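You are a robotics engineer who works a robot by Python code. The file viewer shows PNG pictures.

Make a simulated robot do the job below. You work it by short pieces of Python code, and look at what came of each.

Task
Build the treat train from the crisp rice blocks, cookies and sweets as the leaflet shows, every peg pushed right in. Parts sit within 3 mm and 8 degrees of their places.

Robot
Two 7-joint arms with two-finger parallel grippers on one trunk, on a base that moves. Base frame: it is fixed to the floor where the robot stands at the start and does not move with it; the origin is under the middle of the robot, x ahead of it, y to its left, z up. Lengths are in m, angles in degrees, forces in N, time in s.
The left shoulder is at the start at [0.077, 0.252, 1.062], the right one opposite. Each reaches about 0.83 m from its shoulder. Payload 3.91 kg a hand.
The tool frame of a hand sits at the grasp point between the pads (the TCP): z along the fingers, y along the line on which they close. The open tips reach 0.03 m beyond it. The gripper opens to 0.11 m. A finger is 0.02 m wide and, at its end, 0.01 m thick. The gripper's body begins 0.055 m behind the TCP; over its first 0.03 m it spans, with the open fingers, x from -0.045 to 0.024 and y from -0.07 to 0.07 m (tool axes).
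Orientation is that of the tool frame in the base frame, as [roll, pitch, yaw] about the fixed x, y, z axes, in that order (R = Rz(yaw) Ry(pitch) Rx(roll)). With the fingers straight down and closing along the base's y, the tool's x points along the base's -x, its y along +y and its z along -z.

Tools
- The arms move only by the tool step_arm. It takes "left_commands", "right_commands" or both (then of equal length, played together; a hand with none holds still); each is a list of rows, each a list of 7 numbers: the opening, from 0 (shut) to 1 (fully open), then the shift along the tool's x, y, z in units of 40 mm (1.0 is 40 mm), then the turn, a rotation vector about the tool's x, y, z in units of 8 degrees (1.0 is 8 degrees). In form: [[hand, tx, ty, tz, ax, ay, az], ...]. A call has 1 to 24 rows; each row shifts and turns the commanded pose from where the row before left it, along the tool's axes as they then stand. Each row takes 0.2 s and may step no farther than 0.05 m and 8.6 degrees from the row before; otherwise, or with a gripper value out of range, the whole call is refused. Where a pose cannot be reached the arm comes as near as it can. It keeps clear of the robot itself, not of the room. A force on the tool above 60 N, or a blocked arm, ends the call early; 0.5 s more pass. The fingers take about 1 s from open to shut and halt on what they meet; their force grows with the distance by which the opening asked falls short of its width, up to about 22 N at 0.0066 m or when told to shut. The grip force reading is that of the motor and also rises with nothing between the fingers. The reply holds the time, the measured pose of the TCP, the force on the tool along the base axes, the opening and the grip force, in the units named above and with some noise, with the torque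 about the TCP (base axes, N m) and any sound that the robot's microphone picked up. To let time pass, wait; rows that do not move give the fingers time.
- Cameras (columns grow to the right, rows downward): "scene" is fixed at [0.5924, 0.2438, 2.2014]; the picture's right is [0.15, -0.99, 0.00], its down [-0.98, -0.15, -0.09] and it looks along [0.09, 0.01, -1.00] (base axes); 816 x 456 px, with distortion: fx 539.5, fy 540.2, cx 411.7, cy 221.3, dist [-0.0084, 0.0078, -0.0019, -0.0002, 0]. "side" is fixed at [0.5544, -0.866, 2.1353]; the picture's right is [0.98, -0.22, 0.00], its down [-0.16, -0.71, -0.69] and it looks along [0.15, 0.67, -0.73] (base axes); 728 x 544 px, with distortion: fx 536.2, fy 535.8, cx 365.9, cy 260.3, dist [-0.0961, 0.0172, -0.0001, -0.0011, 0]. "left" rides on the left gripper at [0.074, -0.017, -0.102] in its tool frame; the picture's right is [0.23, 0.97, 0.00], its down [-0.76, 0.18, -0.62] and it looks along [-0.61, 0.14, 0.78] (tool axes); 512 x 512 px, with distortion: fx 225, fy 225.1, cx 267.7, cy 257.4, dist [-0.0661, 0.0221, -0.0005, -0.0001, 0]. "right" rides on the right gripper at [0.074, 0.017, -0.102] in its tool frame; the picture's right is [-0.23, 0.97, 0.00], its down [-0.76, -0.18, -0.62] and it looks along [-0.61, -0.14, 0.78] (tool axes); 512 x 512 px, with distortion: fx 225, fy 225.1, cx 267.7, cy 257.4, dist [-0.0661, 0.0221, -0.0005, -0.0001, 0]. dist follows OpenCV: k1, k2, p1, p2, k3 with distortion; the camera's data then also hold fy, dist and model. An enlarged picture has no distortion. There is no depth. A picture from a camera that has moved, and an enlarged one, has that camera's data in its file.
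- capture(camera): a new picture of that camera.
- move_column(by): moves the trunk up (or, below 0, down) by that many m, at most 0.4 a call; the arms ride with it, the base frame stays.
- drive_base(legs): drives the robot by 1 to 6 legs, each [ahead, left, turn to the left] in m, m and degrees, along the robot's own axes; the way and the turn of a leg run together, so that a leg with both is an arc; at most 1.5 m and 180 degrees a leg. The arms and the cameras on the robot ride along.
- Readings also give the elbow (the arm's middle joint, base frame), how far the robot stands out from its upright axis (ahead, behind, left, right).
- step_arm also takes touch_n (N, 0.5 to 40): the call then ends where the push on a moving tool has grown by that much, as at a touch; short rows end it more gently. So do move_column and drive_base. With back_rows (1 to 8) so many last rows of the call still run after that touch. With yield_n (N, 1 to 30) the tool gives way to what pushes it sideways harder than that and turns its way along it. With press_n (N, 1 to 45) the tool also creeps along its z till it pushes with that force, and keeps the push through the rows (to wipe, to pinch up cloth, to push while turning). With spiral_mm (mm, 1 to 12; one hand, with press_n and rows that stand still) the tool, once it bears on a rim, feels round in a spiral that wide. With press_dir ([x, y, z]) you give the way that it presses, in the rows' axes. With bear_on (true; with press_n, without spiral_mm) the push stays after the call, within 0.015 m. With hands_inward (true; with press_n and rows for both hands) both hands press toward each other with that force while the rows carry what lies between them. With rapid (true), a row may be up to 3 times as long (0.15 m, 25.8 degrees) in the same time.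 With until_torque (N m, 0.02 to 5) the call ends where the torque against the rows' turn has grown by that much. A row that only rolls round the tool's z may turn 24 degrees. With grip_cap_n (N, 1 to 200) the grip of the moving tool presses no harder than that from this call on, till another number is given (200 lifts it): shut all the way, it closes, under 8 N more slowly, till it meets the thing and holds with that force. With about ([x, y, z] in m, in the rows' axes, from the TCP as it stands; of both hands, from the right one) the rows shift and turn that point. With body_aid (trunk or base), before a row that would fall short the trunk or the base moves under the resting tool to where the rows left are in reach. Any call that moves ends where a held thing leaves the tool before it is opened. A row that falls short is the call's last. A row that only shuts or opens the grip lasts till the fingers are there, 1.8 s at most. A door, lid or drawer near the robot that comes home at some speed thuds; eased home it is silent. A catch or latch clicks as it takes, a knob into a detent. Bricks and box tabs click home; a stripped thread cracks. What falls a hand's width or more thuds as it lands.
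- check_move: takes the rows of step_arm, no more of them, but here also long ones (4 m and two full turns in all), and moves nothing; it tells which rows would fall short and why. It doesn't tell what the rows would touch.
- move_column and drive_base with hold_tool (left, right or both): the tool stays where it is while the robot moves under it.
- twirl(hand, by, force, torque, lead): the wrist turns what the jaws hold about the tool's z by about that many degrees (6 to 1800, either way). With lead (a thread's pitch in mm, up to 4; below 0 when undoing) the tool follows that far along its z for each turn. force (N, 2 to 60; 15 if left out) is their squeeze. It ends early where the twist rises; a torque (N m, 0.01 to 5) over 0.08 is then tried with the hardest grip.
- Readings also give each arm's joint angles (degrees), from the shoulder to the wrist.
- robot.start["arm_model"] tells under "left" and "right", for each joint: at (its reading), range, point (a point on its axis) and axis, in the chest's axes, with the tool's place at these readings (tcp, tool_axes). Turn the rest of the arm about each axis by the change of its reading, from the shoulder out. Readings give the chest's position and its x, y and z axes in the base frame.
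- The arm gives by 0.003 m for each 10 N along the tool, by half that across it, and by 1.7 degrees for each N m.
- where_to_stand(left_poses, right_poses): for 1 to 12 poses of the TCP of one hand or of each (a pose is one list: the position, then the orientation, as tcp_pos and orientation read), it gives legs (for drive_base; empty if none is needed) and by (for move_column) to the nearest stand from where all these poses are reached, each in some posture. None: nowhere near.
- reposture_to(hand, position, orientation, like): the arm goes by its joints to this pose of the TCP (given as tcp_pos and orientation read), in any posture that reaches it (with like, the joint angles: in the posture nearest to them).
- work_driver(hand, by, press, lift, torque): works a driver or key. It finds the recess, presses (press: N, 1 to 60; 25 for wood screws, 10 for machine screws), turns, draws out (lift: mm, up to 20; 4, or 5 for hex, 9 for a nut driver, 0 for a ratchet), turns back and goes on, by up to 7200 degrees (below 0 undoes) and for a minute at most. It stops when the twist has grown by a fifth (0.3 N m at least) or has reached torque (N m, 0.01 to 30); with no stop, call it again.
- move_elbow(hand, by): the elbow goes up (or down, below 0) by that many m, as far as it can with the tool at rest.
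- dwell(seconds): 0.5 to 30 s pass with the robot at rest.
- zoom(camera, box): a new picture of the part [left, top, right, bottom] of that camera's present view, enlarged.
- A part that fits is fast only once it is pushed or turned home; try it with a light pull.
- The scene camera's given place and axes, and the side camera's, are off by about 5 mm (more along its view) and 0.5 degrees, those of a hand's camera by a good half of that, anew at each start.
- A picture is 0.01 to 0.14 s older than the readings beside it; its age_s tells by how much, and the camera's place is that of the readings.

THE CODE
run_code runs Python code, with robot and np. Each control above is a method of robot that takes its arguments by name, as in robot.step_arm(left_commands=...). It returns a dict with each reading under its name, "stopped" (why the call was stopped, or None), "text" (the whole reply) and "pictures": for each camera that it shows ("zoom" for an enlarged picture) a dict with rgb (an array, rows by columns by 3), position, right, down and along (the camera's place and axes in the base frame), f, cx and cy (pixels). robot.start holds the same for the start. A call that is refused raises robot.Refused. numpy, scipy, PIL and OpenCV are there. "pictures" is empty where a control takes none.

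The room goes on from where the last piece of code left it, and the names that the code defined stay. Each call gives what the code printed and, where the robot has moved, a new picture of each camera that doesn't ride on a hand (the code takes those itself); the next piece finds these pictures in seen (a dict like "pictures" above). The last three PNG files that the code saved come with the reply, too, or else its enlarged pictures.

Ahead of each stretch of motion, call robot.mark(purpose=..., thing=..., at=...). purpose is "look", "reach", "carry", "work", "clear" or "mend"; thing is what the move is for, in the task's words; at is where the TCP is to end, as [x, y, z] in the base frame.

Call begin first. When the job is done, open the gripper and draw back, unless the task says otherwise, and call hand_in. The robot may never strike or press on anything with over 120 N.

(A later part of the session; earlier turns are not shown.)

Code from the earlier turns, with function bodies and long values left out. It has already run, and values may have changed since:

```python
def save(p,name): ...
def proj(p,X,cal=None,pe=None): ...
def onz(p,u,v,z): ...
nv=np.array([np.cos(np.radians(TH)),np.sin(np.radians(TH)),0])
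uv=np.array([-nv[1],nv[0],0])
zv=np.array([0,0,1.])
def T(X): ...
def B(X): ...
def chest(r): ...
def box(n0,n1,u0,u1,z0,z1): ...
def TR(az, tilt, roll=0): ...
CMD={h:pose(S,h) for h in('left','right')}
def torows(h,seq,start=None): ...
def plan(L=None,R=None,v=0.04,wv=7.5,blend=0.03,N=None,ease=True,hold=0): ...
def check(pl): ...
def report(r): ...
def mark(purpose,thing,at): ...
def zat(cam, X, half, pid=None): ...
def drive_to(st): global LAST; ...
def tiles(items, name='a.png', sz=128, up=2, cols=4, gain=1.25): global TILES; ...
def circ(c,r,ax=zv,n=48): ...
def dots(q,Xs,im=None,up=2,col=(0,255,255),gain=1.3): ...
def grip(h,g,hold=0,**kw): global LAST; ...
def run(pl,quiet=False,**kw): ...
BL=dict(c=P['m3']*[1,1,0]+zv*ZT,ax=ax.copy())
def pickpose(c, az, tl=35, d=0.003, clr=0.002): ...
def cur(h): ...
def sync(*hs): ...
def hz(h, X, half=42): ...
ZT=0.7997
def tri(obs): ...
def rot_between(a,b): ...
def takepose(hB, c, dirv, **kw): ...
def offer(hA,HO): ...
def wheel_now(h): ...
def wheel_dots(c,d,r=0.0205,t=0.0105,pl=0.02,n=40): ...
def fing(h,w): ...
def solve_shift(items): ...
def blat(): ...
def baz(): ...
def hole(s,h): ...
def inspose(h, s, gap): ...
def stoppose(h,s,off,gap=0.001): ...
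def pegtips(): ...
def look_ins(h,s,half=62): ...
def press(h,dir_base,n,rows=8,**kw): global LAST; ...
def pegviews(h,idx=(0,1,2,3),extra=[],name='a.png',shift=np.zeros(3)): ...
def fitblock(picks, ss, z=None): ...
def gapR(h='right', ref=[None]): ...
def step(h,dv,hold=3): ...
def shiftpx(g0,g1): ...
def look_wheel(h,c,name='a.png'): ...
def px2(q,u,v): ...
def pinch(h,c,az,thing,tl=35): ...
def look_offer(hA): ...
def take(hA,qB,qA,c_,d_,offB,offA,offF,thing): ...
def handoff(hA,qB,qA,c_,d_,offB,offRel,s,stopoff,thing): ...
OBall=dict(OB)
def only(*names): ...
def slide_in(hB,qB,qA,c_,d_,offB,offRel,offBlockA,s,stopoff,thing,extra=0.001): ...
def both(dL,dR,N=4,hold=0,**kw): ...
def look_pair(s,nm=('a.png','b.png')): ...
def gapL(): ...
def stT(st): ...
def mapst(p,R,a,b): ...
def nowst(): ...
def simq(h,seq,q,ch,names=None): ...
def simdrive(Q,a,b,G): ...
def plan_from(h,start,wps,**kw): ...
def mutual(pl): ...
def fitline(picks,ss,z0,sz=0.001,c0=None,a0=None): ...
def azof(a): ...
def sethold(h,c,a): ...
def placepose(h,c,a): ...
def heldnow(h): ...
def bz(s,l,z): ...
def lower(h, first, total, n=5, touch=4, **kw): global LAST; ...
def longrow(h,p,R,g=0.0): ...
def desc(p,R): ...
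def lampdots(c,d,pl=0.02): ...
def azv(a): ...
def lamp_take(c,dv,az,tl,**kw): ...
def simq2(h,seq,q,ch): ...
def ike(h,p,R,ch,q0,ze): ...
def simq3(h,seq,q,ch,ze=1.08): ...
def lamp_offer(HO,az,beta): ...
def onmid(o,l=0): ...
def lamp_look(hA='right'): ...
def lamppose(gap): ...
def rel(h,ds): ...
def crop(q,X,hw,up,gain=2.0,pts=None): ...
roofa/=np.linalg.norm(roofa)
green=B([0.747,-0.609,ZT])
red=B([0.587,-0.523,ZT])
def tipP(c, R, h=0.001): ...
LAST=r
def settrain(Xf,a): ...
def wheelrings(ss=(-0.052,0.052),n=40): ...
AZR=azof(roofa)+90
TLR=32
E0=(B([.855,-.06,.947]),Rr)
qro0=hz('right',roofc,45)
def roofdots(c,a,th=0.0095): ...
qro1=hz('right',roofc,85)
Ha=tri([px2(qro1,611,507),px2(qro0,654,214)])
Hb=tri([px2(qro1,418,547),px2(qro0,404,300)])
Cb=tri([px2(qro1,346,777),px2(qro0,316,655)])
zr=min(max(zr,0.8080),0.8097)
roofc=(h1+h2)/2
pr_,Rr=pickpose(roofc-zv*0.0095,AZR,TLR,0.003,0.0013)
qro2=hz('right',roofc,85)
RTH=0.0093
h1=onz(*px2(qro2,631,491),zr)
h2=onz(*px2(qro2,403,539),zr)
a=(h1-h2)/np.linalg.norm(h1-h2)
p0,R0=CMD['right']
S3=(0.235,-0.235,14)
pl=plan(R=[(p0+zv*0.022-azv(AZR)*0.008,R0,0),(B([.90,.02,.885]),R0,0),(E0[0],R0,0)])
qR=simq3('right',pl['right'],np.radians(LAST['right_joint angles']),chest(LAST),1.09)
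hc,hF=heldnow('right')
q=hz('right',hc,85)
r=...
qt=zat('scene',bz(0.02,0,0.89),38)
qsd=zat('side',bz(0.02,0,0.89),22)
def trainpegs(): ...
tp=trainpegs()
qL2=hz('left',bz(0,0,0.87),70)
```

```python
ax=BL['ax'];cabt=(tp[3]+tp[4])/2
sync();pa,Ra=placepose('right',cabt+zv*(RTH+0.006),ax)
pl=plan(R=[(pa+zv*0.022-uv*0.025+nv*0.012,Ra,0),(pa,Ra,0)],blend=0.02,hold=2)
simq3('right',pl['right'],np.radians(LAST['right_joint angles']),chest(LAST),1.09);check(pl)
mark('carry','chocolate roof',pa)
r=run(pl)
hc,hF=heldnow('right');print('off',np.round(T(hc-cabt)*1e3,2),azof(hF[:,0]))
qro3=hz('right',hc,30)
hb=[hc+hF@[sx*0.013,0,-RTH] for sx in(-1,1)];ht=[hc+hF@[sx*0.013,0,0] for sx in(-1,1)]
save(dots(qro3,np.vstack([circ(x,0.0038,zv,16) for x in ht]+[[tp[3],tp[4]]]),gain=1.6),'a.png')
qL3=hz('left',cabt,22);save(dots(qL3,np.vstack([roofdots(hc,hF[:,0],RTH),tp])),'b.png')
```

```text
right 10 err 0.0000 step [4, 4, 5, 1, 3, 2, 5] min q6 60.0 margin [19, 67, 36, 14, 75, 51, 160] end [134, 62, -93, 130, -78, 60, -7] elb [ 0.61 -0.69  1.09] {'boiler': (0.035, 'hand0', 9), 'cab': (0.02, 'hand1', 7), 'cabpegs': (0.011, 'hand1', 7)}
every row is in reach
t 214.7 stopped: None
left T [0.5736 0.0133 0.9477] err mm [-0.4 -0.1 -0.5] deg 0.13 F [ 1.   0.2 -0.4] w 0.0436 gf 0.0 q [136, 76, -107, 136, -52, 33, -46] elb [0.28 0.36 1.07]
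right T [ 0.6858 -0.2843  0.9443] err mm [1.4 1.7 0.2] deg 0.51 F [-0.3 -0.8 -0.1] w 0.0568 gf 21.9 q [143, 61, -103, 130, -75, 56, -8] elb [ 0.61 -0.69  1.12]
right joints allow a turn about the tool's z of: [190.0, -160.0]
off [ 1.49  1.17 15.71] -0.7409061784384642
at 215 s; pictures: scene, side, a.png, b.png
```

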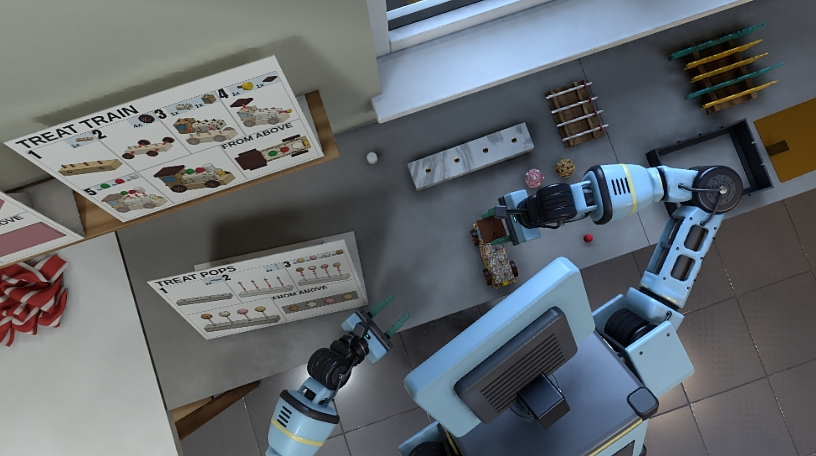

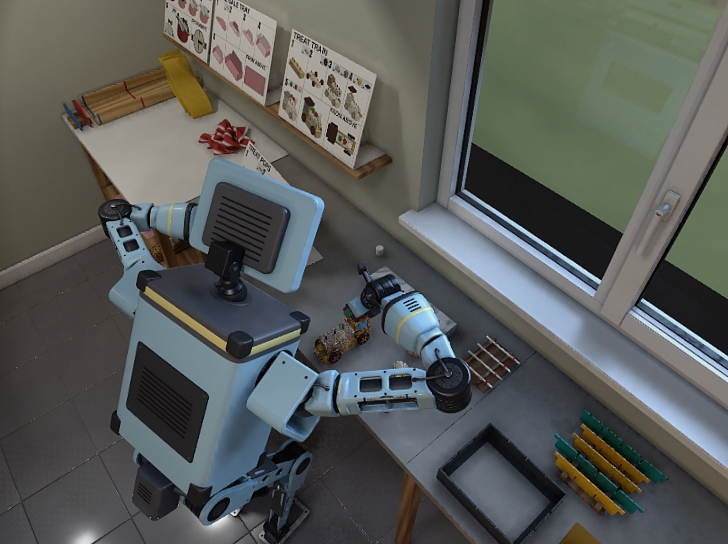

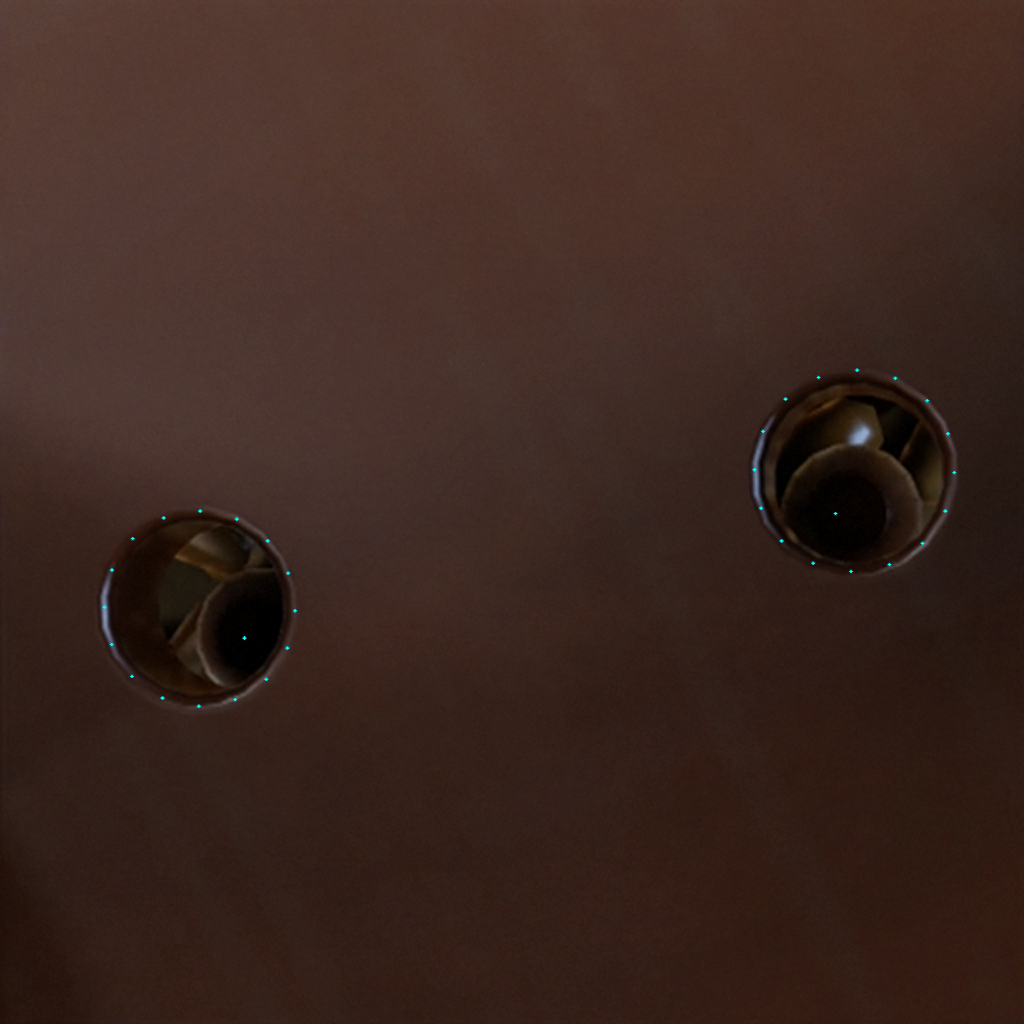

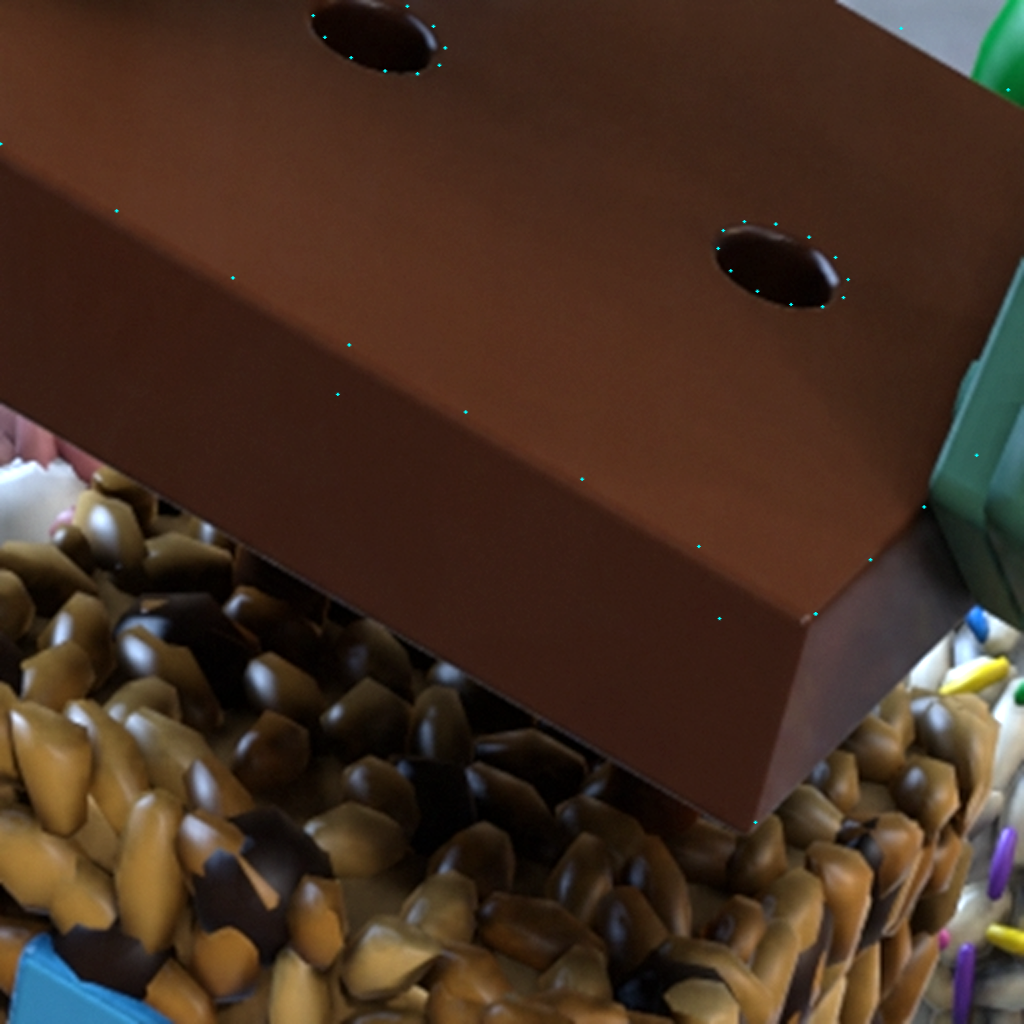

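```python
Xr=onz(*px2(qro3,852.5,514.5),0.9034);Xq=onz(*px2(qro3,267,637),0.9034);pc_=(Xr+Xq)/2*[1,1,0]+zv*0.9064
corr=(pc_-hc)*[1,1,0];print(np.round(T(corr)*1e3,2),np.round(T(Xr-ht[1])*1e3,2),np.round(T(Xq-ht[0])*1e3,2))
mark('work','chocolate roof',CMD['right'][0]+corr-zv*0.017)
r=lower('right',corr-zv*0.003,-zv*0.017,n=5,touch=5)
hc,hF=heldnow('right');print('off',np.round(T(hc-pc_)*1e3,2),azof(hF[:,0]))
qro4=hz('right',hc,30);ht=[hc+hF@[sx*0.013,0,0] for sx in(-1,1)]
save(dots(qro4,np.vstack([circ(x,0.0038,zv,16) for x in ht]),gain=1.6),'a.png')
qL3=hz('left',cabt,35);save(dots(qL3,np.vstack([roofdots(hc,hF[:,0],RTH)])),'b.png')
```

```text
[-0.95 -1.33  0.  ] [ -0.86  -1.33 -18.62] [ -1.04  -1.33 -18.8 ]
t 216.5 stopped: stopped in row 6 (right hand): the force on the tool changed by as much as was asked; the commanded pose now lies on the row's line, as far along as the tool got
left T [0.5736 0.0132 0.9478] err mm [-0.4 -0.2 -0.4] deg 0.13 F [ 0.1  0.3 -0.3] w 0.0436 gf 0.1 q [135, 76, -107, 135, -52, 33, -46] elb [0.28 0.36 1.07]
right T [ 0.6848 -0.2852  0.9306] err mm [0.5 0.7 0.4] deg 0.09 F [-0.5 -0.5 -0.3] w 0.0568 gf 21.2 q [141, 61, -105, 131, -78, 54, -8] elb [ 0.61 -0.69  1.11]
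right joints allow a turn about the tool's z of: [190.0, -160.0]|stopped in row 6 (right hand): the force on the tool changed by as much as was asked; the commanded pose now lies on the row's line, as far along as the tool got
off [-0.64  0.27  1.36] -0.7300470721176324
at 216 s; pictures: scene, side, a.png, b.png
```

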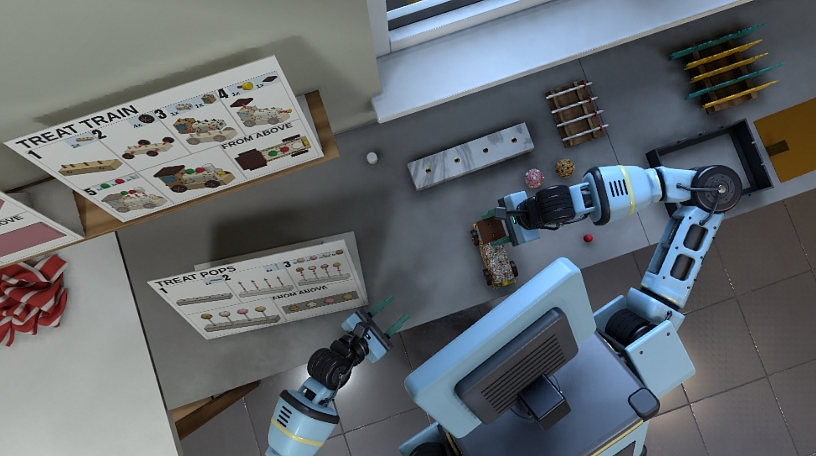

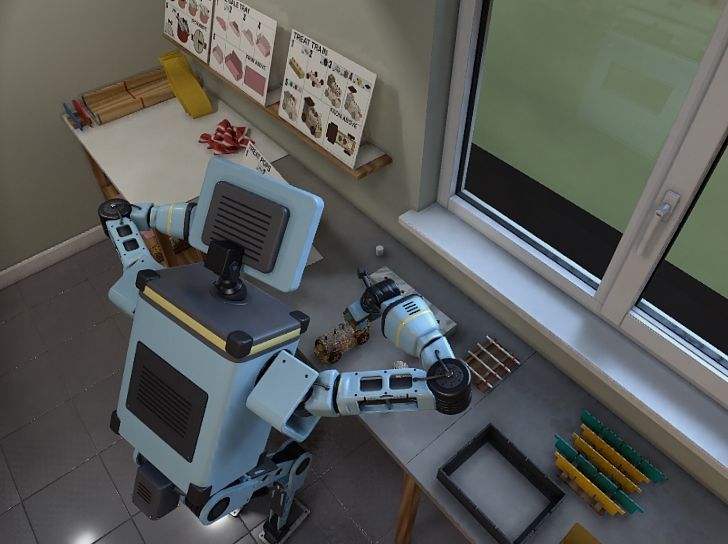

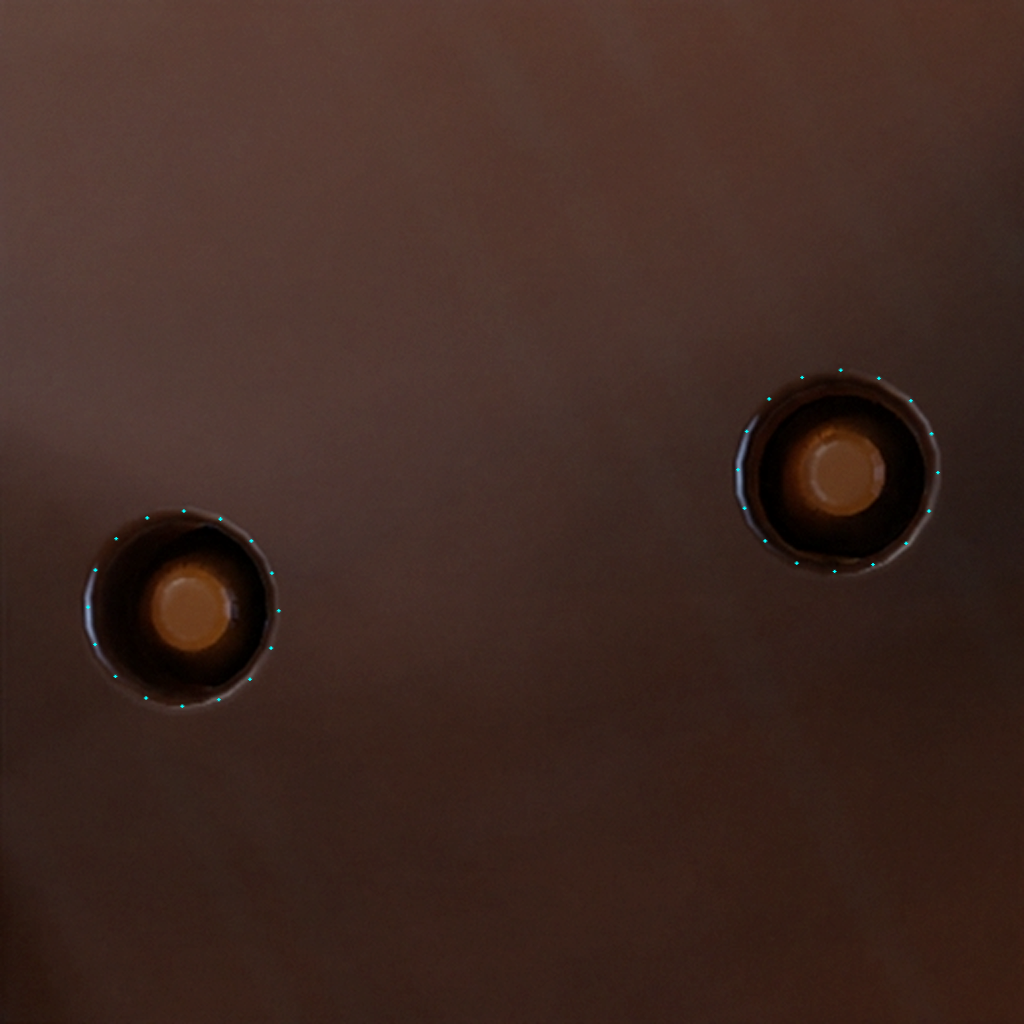

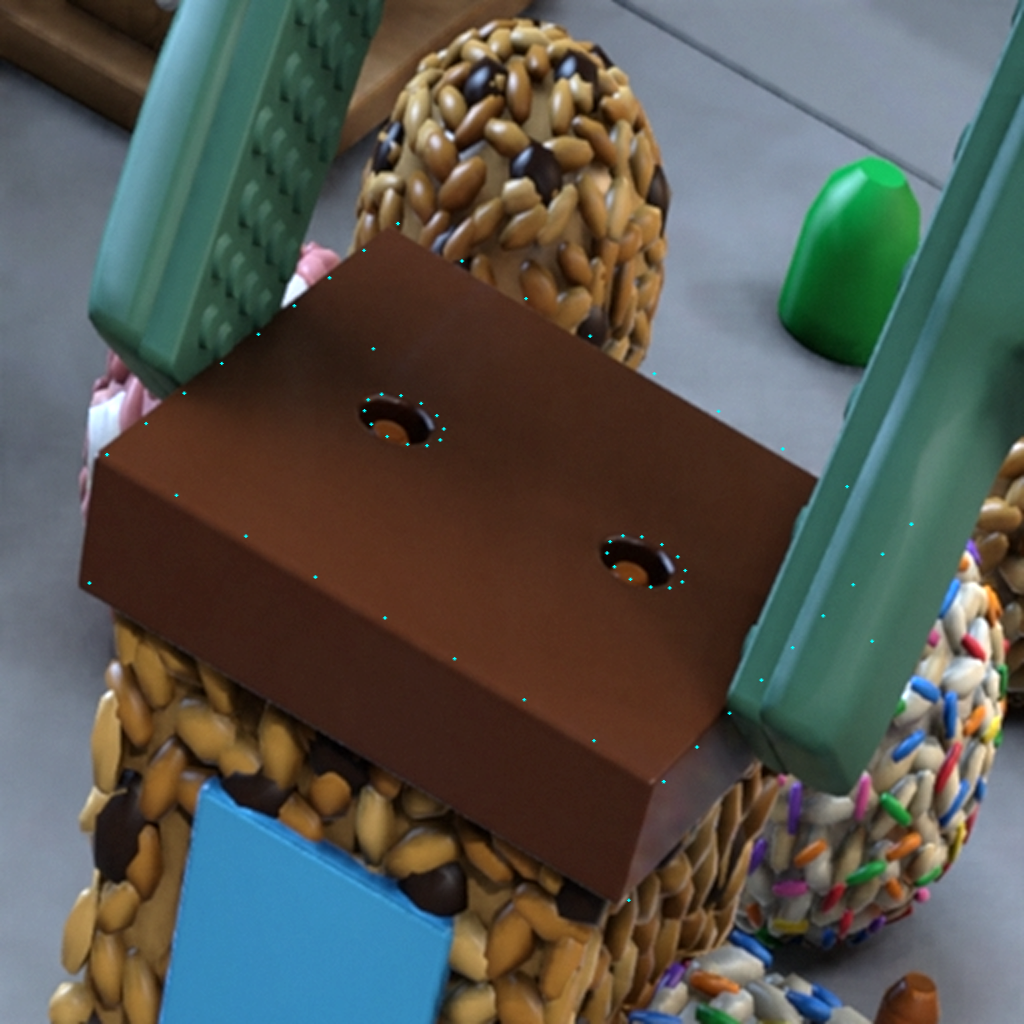

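```python
mark('work','chocolate roof',CMD['right'][0]-zv*0.0005)
r=press('right',-zv,10,rows=7)
hc,hF=heldnow('right');print('off',np.round(T(hc-pc_)*1e3,2))
def gumdots(c,r=0.0103,h=0.0195,rt=0.0035): return np.vstack([circ(c,r,zv,24),circ(c+zv*h,rt,zv,10)])
qLg=hz('left',green+zv*0.01,12);qLr=hz('left',red+zv*0.01,14)
qsr=zat('scene',red,14)
save(np.hstack([dots(qLg,gumdots(green),up=1),dots(qLr,gumdots(red),up=1)]),'a.png');save(dots(qsr,gumdots(red),up=1),'b.png')
```

```text
t 218.0 stopped: None
left T [0.5731 0.0131 0.9479] err mm [-0.9 -0.3 -0.3] deg 0.17 F [-0.   1.7 -0.2] w 0.0436 gf 0.1 q [135, 76, -108, 135, -52, 33, -46] elb [0.28 0.36 1.07]
right T [ 0.6848 -0.2853  0.9305] err mm [0.5 0.4 0.6] deg 0.13 F [-0.9 -0.3 10. ] w 0.0568 gf 22.4 q [141, 61, -105, 131, -78, 54, -8] elb [ 0.61 -0.69  1.11]
right joints allow a turn about the tool's z of: [180.0, -160.0]
moved mm [-0.   0.2 -0.3]
off [-0.61  0.53  1.06]
at 218 s; pictures: scene, side, a.png, b.png
```

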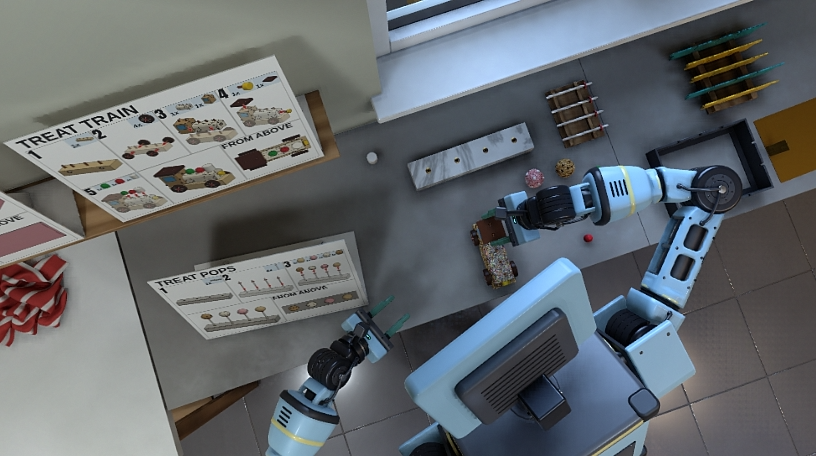

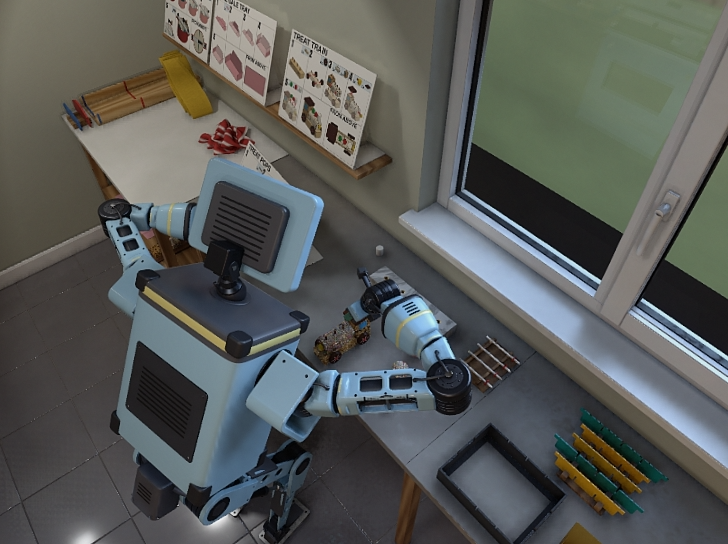

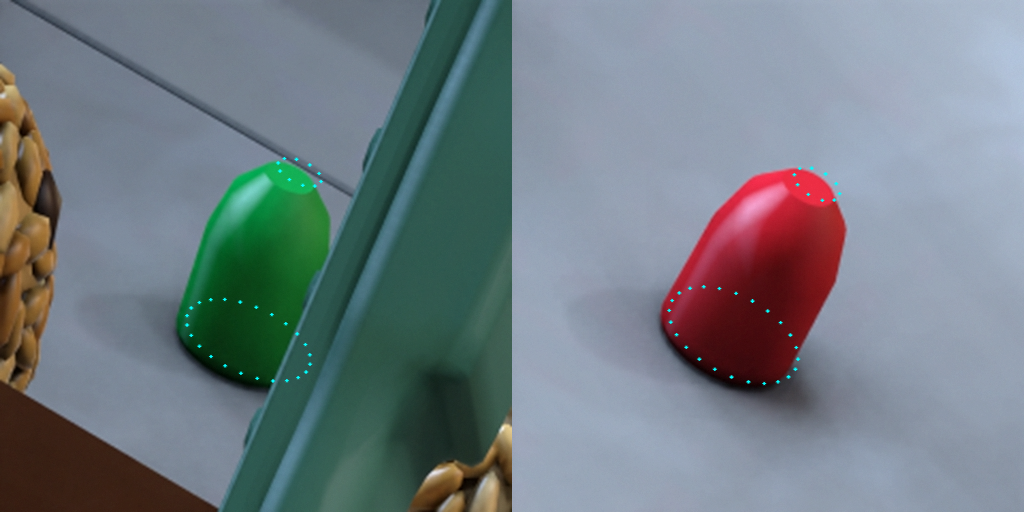

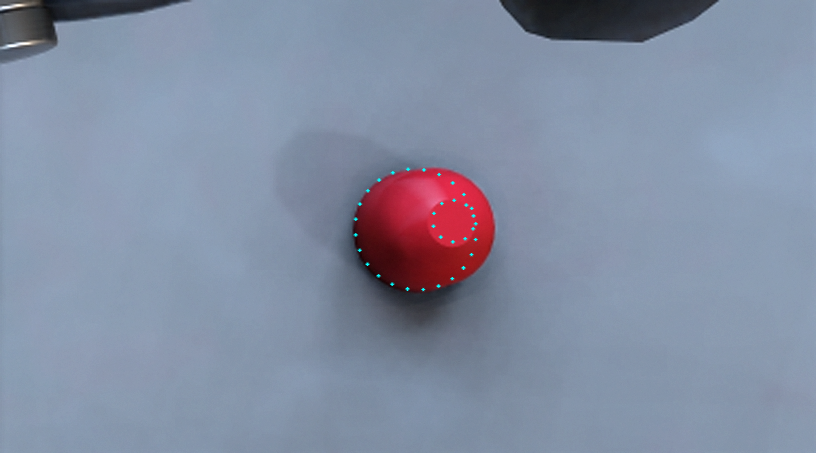

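```python
OBall.pop('roof',None);OBall.pop('cabpegs',None);OBall['cab']=box(0.655,0.714,-0.306,-0.247,0.83,0.9085)
OBall.pop('balls',None)
qsc=seen['scene'];qsc['cam']='scene'
for i,u in enumerate(((534,178),(565,168),(553,207),(584,196))):
    c=T(onz(qsc,*u,0.825));print(np.round(c,3));OBall['ball%d'%i]=box(c[0]-.025,c[0]+.025,c[1]-.025,c[1]+.025,0.8,0.851)
only()
green=onz(qLg,245,345,ZT)*0+green
p0,R0=cur('right')
Rg=TR(5,0);pgr,_=tipP(green,Rg,0.002);hovg=pgr+zv*0.03
seq=plan_from('right',(p0,R0,0.68),[(p0+zv*0.022-uv*0.012,R0,0.68),(B([0.72,-0.47,0.94]),TR(35,12),0.45),(hovg+zv*0.02,Rg,0.34),(hovg,Rg,0.34)],blend=0.025)
simq3('right',seq+[(pgr,Rg,0.34)],np.radians(LAST['right_joint angles']),chest(LAST),1.09)
print(robot.check_move(right_commands=torows('right',seq+[(pgr,Rg,0.34)],start=(p0,R0)))['text'])
```

```text
[ 0.778 -0.438  0.825]
[ 0.777 -0.523  0.825]
[ 0.691 -0.459  0.825]
[ 0.693 -0.544  0.825]
  right 16 err 0.0000 step [13, 3, 16, 5, 2, 6, 6] min q6 54.0 margin [0, 59, 1, 11, 73, 25, 139] end [170, 88, -146, 112, -91, 82, 33] elb [ 0.49 -0.77  1.07] {'tray': (0.058, 'hand18', 15), 'boiler': (0.025, 'hand0', 0), 'cab': (0.012, 'hand0', 0), 'green': (0.004, 'hand1', 15), 'ball0': (0.057, 'hand0', 10), 'ball1': (0.019, 'hand0', 12), 'ball2': (0.04, 'hand0', 10), 'ball3': (0.02, 'hand0', 12)}
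every row is in reach
at 218 s; pictures: scene, side
```

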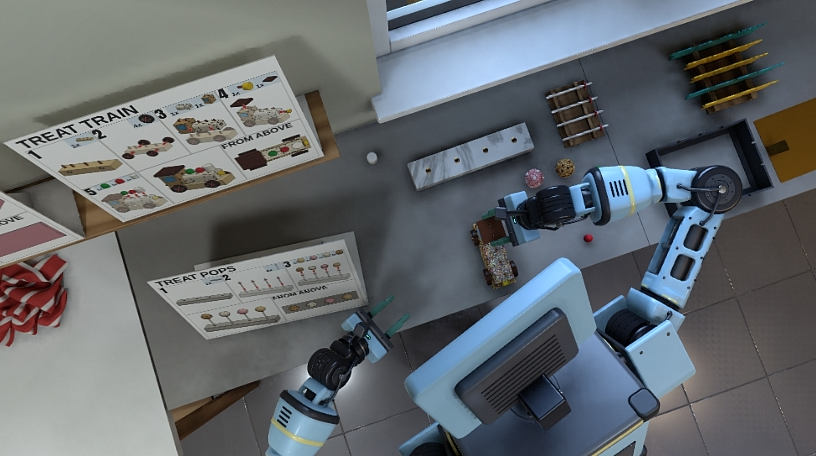

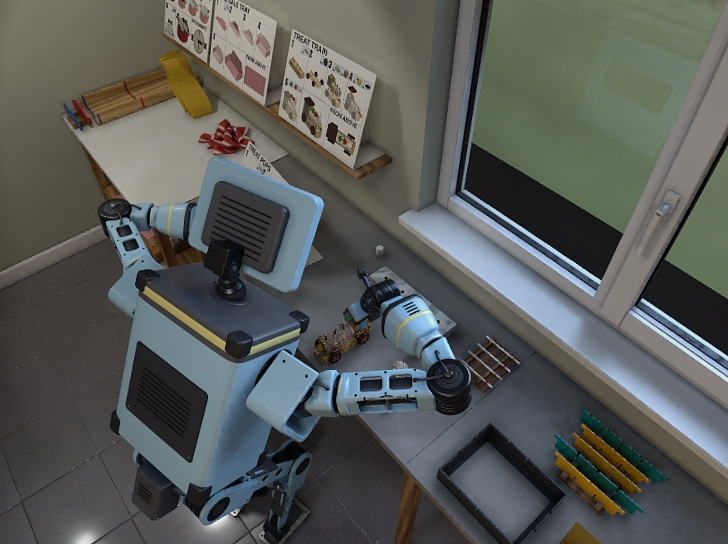

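```python
mark('clear','chocolate roof',CMD['right'][0]+zv*0.003)
r=robot.step_arm(right_commands=rel('right',[zv*0.0022]));LAST=r;report(r)
r=grip('right',0.68)
sync('right');p0,R0=CMD['right']
pl=plan(R=[(p0+zv*0.025-uv*0.012,R0,0.68),(B([0.72,-0.48,0.945]),TR(35,12),0.45),(hovg+zv*0.03,Rg,0.34),(hovg,Rg,0.34)],blend=0.025,hold=1)
mark('reach','green gumdrop',hovg)
r=run(pl)
qg1=hz('right',green+zv*0.01,40);save(dots(qg1,gumdots(green)),'a.png')
qL2=hz('left',bz(0,0,0.87),70);save(dots(qL2,tp[:3]),'b.png')
```

```text
t 218.4 stopped: None
left T [0.5736 0.0133 0.9477] err mm [-0.4 -0.1 -0.5] deg 0.13 F [0.  0.  0.2] w 0.0436 gf 0.0 q [135, 76, -107, 135, -52, 33, -46] elb [0.28 0.36 1.07]
right T [ 0.685  -0.2852  0.9306] err mm [0.7 0.5 0.7] deg 0.19 F [-0.8  0.1  6.4] w 0.0568 gf 22.1 q [141, 61, -104, 131, -78, 54, -8] elb [ 0.61 -0.69  1.11]
right joints allow a turn about the tool's z of: [190.0, -160.0]
t 219.4 stopped: None
left T [0.5736 0.0132 0.9479] err mm [-0.4 -0.2 -0.3] deg 0.13 F [ 0.   0.4 -0.1] w 0.0436 gf 0.1 q [135, 76, -107, 135, -52, 33, -46] elb [0.28 0.36 1.07]
right T [ 0.6848 -0.2852  0.9307] err mm [0.5 0.5 0.8] deg 0.34 F [ 0.5  0.4 -0.1] w 0.0749 gf 0.1 q [141, 61, -104, 131, -78, 54, -8] elb [ 0.61 -0.68  1.11]
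right joints allow a turn about the tool's z of: [190.0, -160.0]
t 223.2 stopped: None
left T [0.5736 0.0132 0.9478] err mm [-0.4 -0.2 -0.4] deg 0.13 F [ 0.   0.3 -0.1] w 0.0436 gf 0.0 q [135, 76, -108, 135, -52, 32, -47] elb [0.28 0.36 1.08]
right T [ 0.7457 -0.6096  0.86  ] err mm [-1.3 -0.6 -1.7] deg 0.19 F [-0.2  0.1  0.9] w 0.0381 gf 0.0 q [137, 89, -106, 113, -90, 88, 33] elb [ 0.48 -0.77  1.06]
right joints allow a turn about the tool's z of: [140.0, -200.0]
at 223 s; pictures: scene, side, a.png, b.png
```

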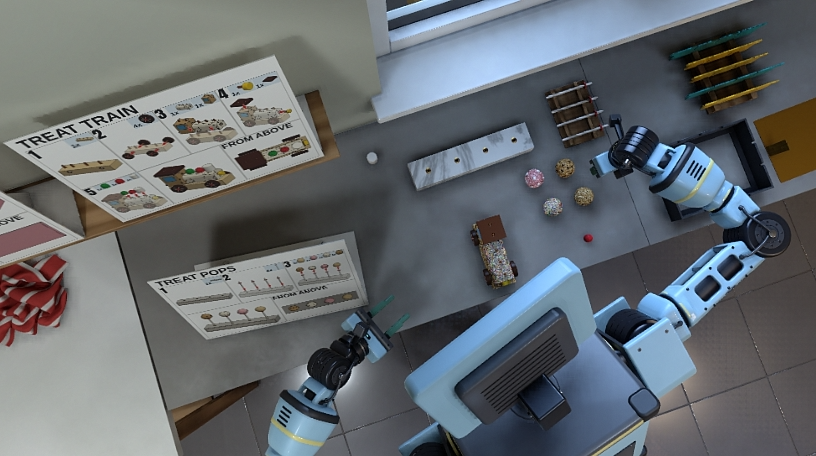

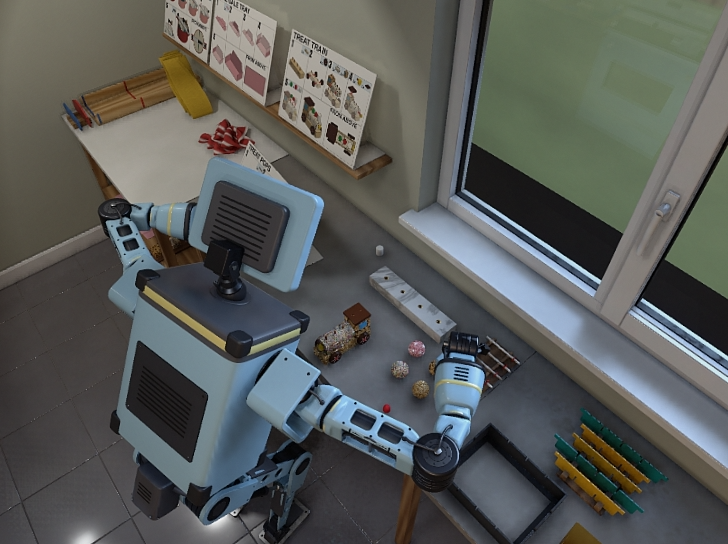

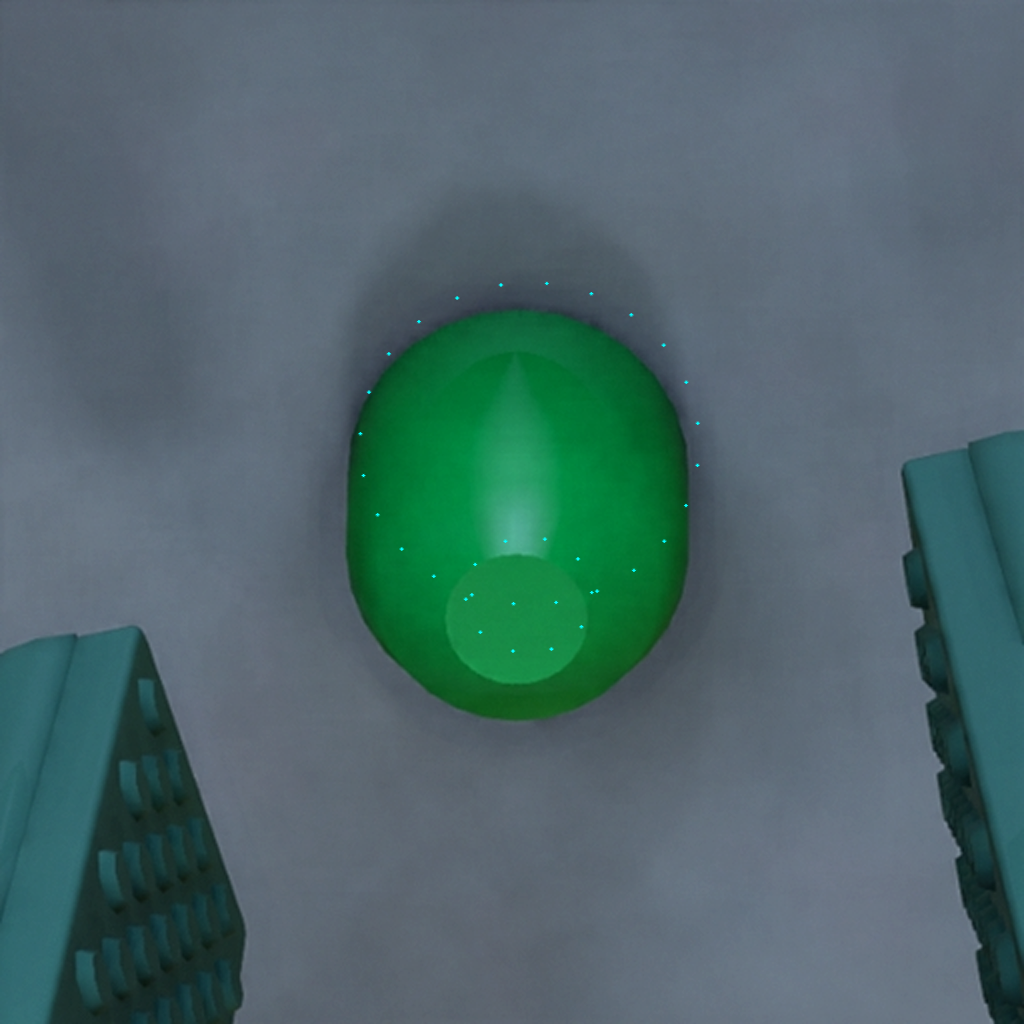

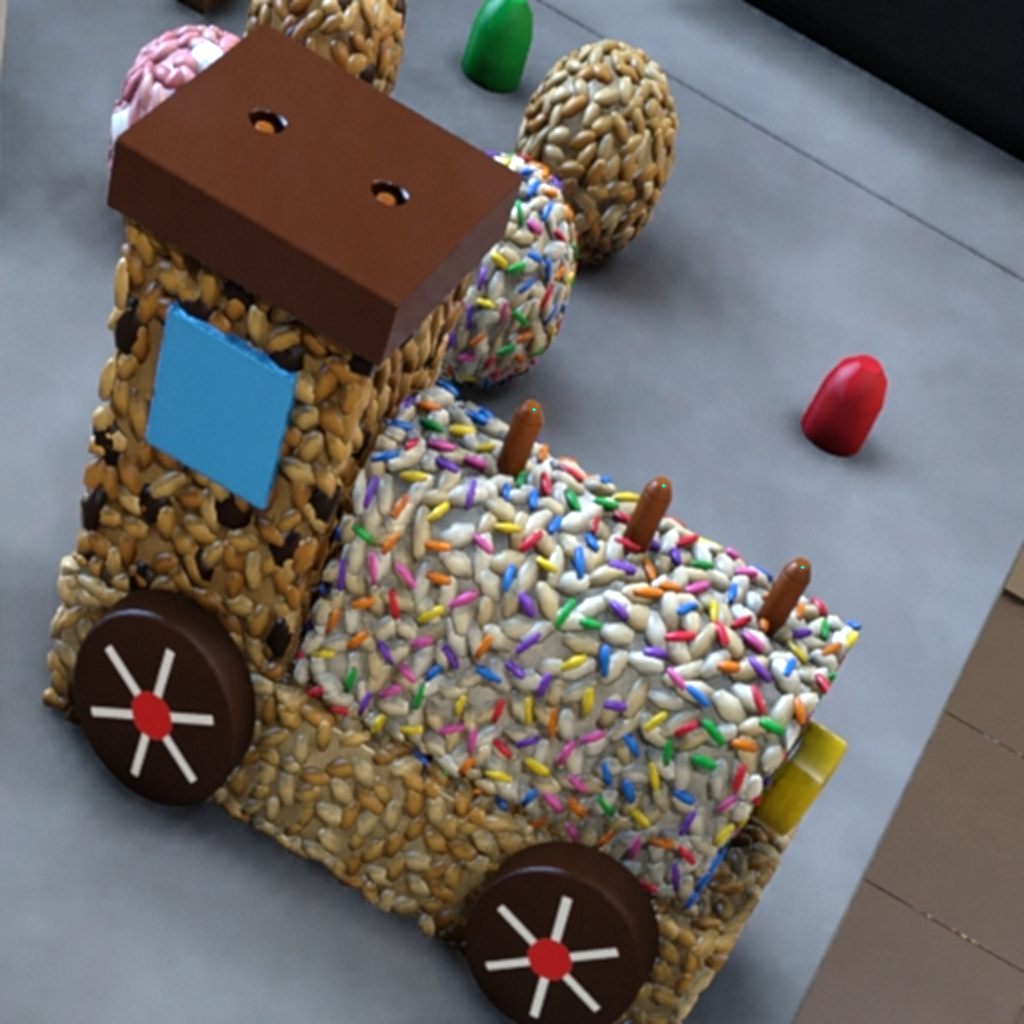

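```python
GH=0.0195
def pick_up(c,R,g,thing,h=0.0025,N=3):
    sync('right');pk,_=tipP(c,R,h);mark('reach',thing,pk)
    run(plan(R=[(pk,R,g)],N=N),quiet=True);r=grip('right',0.0);p,R=cur('right');print('at',np.round(T(p-pk)*1e3,1))
    ct=R.T@(c-p);ct[1]=0;return p+R@ct
green=onz(*px2(qg1,517,619),ZT+GH)*[1,1,0]+zv*ZT;print(T(green))
gc=pick_up(green,Rg,0.34,'green gumdrop')
qg2=hz('right',gc+zv*0.01,40);save(dots(qg2,gumdots(gc,rt=0.0039)),'a.png')
```

```text
[ 0.74565817 -0.60818526  0.7997    ]
t 224.8 stopped: None
left T [0.5736 0.0132 0.9478] err mm [-0.4 -0.2 -0.4] deg 0.13 F [ 0.3 -0.6 -0.5] w 0.0436 gf 0.1 q [135, 76, -108, 135, -52, 32, -47] elb [0.28 0.36 1.08]
right T [ 0.7452 -0.6073  0.8338] err mm [-0.5  0.9  1.6] deg 0.44 F [ 0.  -0.6 -0.3] w 0.0192 gf 22.1 q [134, 89, -108, 113, -92, 84, 34] elb [ 0.49 -0.77  1.06]
right joints allow a turn about the tool's z of: [130.0, -200.0]
at [-0.3  0.3  1.1]
at 225 s; pictures: scene, side, a.png
```

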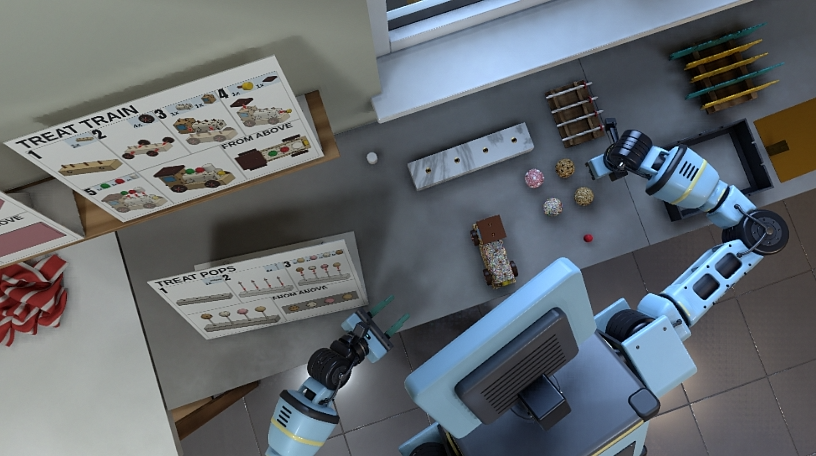

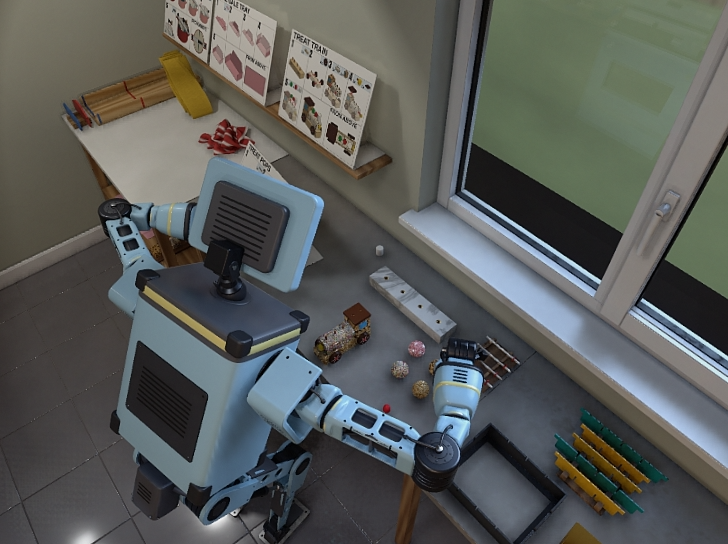

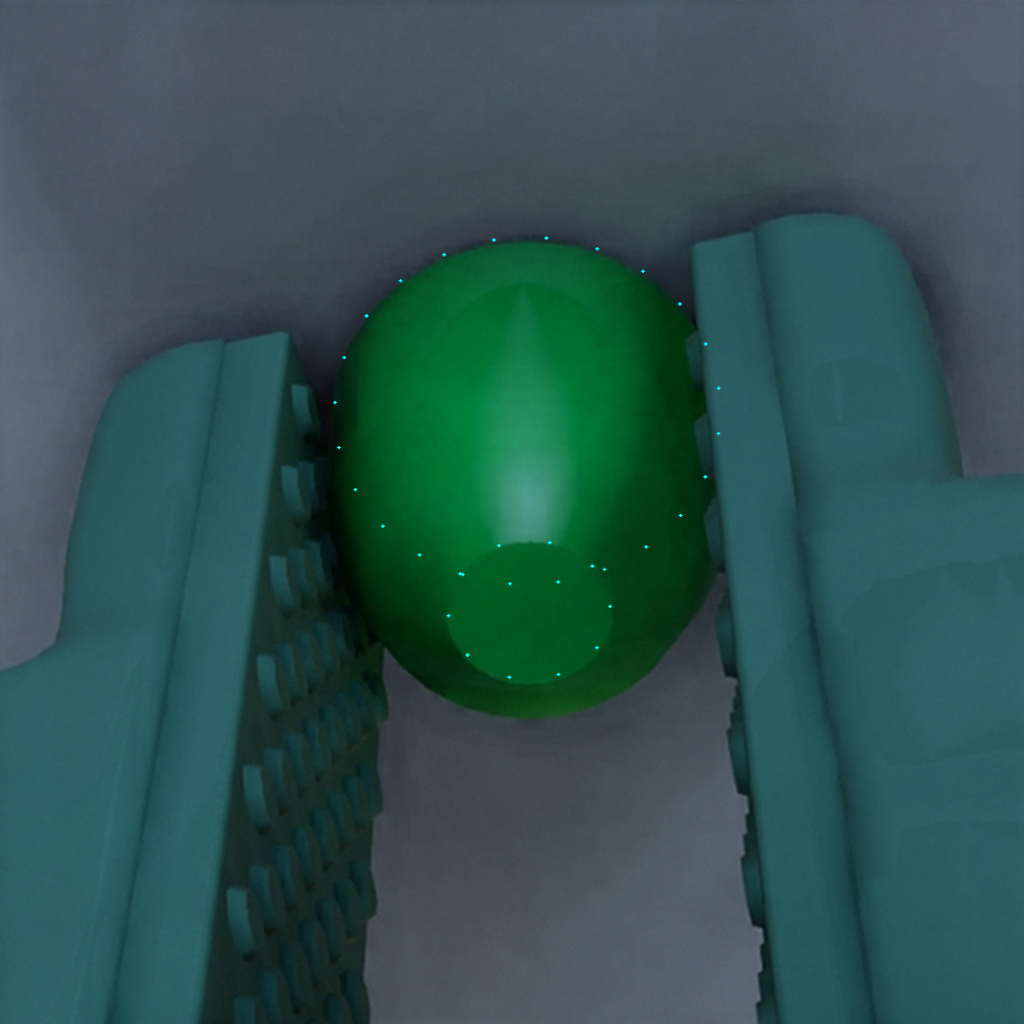

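```python
gc=onz(*px2(qg2,530,613),ZT+GH)*[1,1,0]+zv*ZT
p,R=cur('right');a=R[:,0]*[1,1,0];a/=np.linalg.norm(a);sethold('right',gc,a)
sync('right');p0,R0=CMD['right']
pv,Rv=placepose('right',tp[2]-ax*0.011+zv*0.011,ax)
pl=plan(R=[(p0+zv*0.075,R0,0),(B([0.66,-0.47,0.935]),Rv,0),(pv-uv*0.07+zv*0.012,Rv,0),(pv,Rv,0)],blend=0.025,hold=2)
simq3('right',pl['right'],np.radians(LAST['right_joint angles']),chest(LAST),1.09)
t=robot.check_move(right_commands=torows('right',pl['right']))['text'];print(t)
if t.startswith('every row'):
    mark('carry','green gumdrop',pv)
    r=run(pl)
    hc,hF=heldnow('right');print('off',np.round(T(hc-tp[2])*1e3,2))
    qg3=hz('right',hc+zv*0.003+ax*0.005,42);save(dots(qg3,np.vstack([gumdots(hc,rt=0.0039),tp[:3]])),'a.png')
    qL3=hz('left',tp[2]+zv*0.008,22);save(dots(qL3,np.vstack([gumdots(hc,rt=0.0039),tp[:3]])),'b.png')
```

```text
held [ 0.   0.  33.6] [ 0.03 -0.08 -0.  ]
  right 15 err 0.0000 step [14, 8, 16, 6, 2, 5, 10] min q6 84.0 margin [0, 58, 5, 6, 72, 18, 65] end [128, 40, -83, 131, -79, 95, 107] elb [ 0.68 -0.58  1.09] {'boiler': (0.014, 'hand0', 12), 'cab': (0.024, 'hand0', 12), 'green': (-0.003, 'hand0', 0), 'ball1': (0.046, 'hand2', 0), 'ball2': (0.05, 'hand0', 5), 'ball3': (0.035, 'hand2', 0)}
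every row is in reach
t 227.9 stopped: None
left T [0.5736 0.013  0.9479] err mm [-0.4 -0.4 -0.3] deg 0.13 F [ 0.2 -0.2  0.9] w 0.0436 gf 0.0 q [135, 76, -108, 135, -52, 33, -46] elb [0.28 0.36 1.08]
right T [ 0.6241 -0.2761  0.9328] err mm [ 2.  -0.4 -1.3] deg 0.41 F [-0.2  0.2 -0.2] w 0.0191 gf 21.9 q [141, 40, -97, 131, -76, 84, 104] elb [ 0.67 -0.58  1.14]
right joints allow a turn about the tool's z of: [70.0, -280.0]
off [-9.34 -0.45  9.11]
at 228 s; pictures: scene, side, a.png, b.png
```

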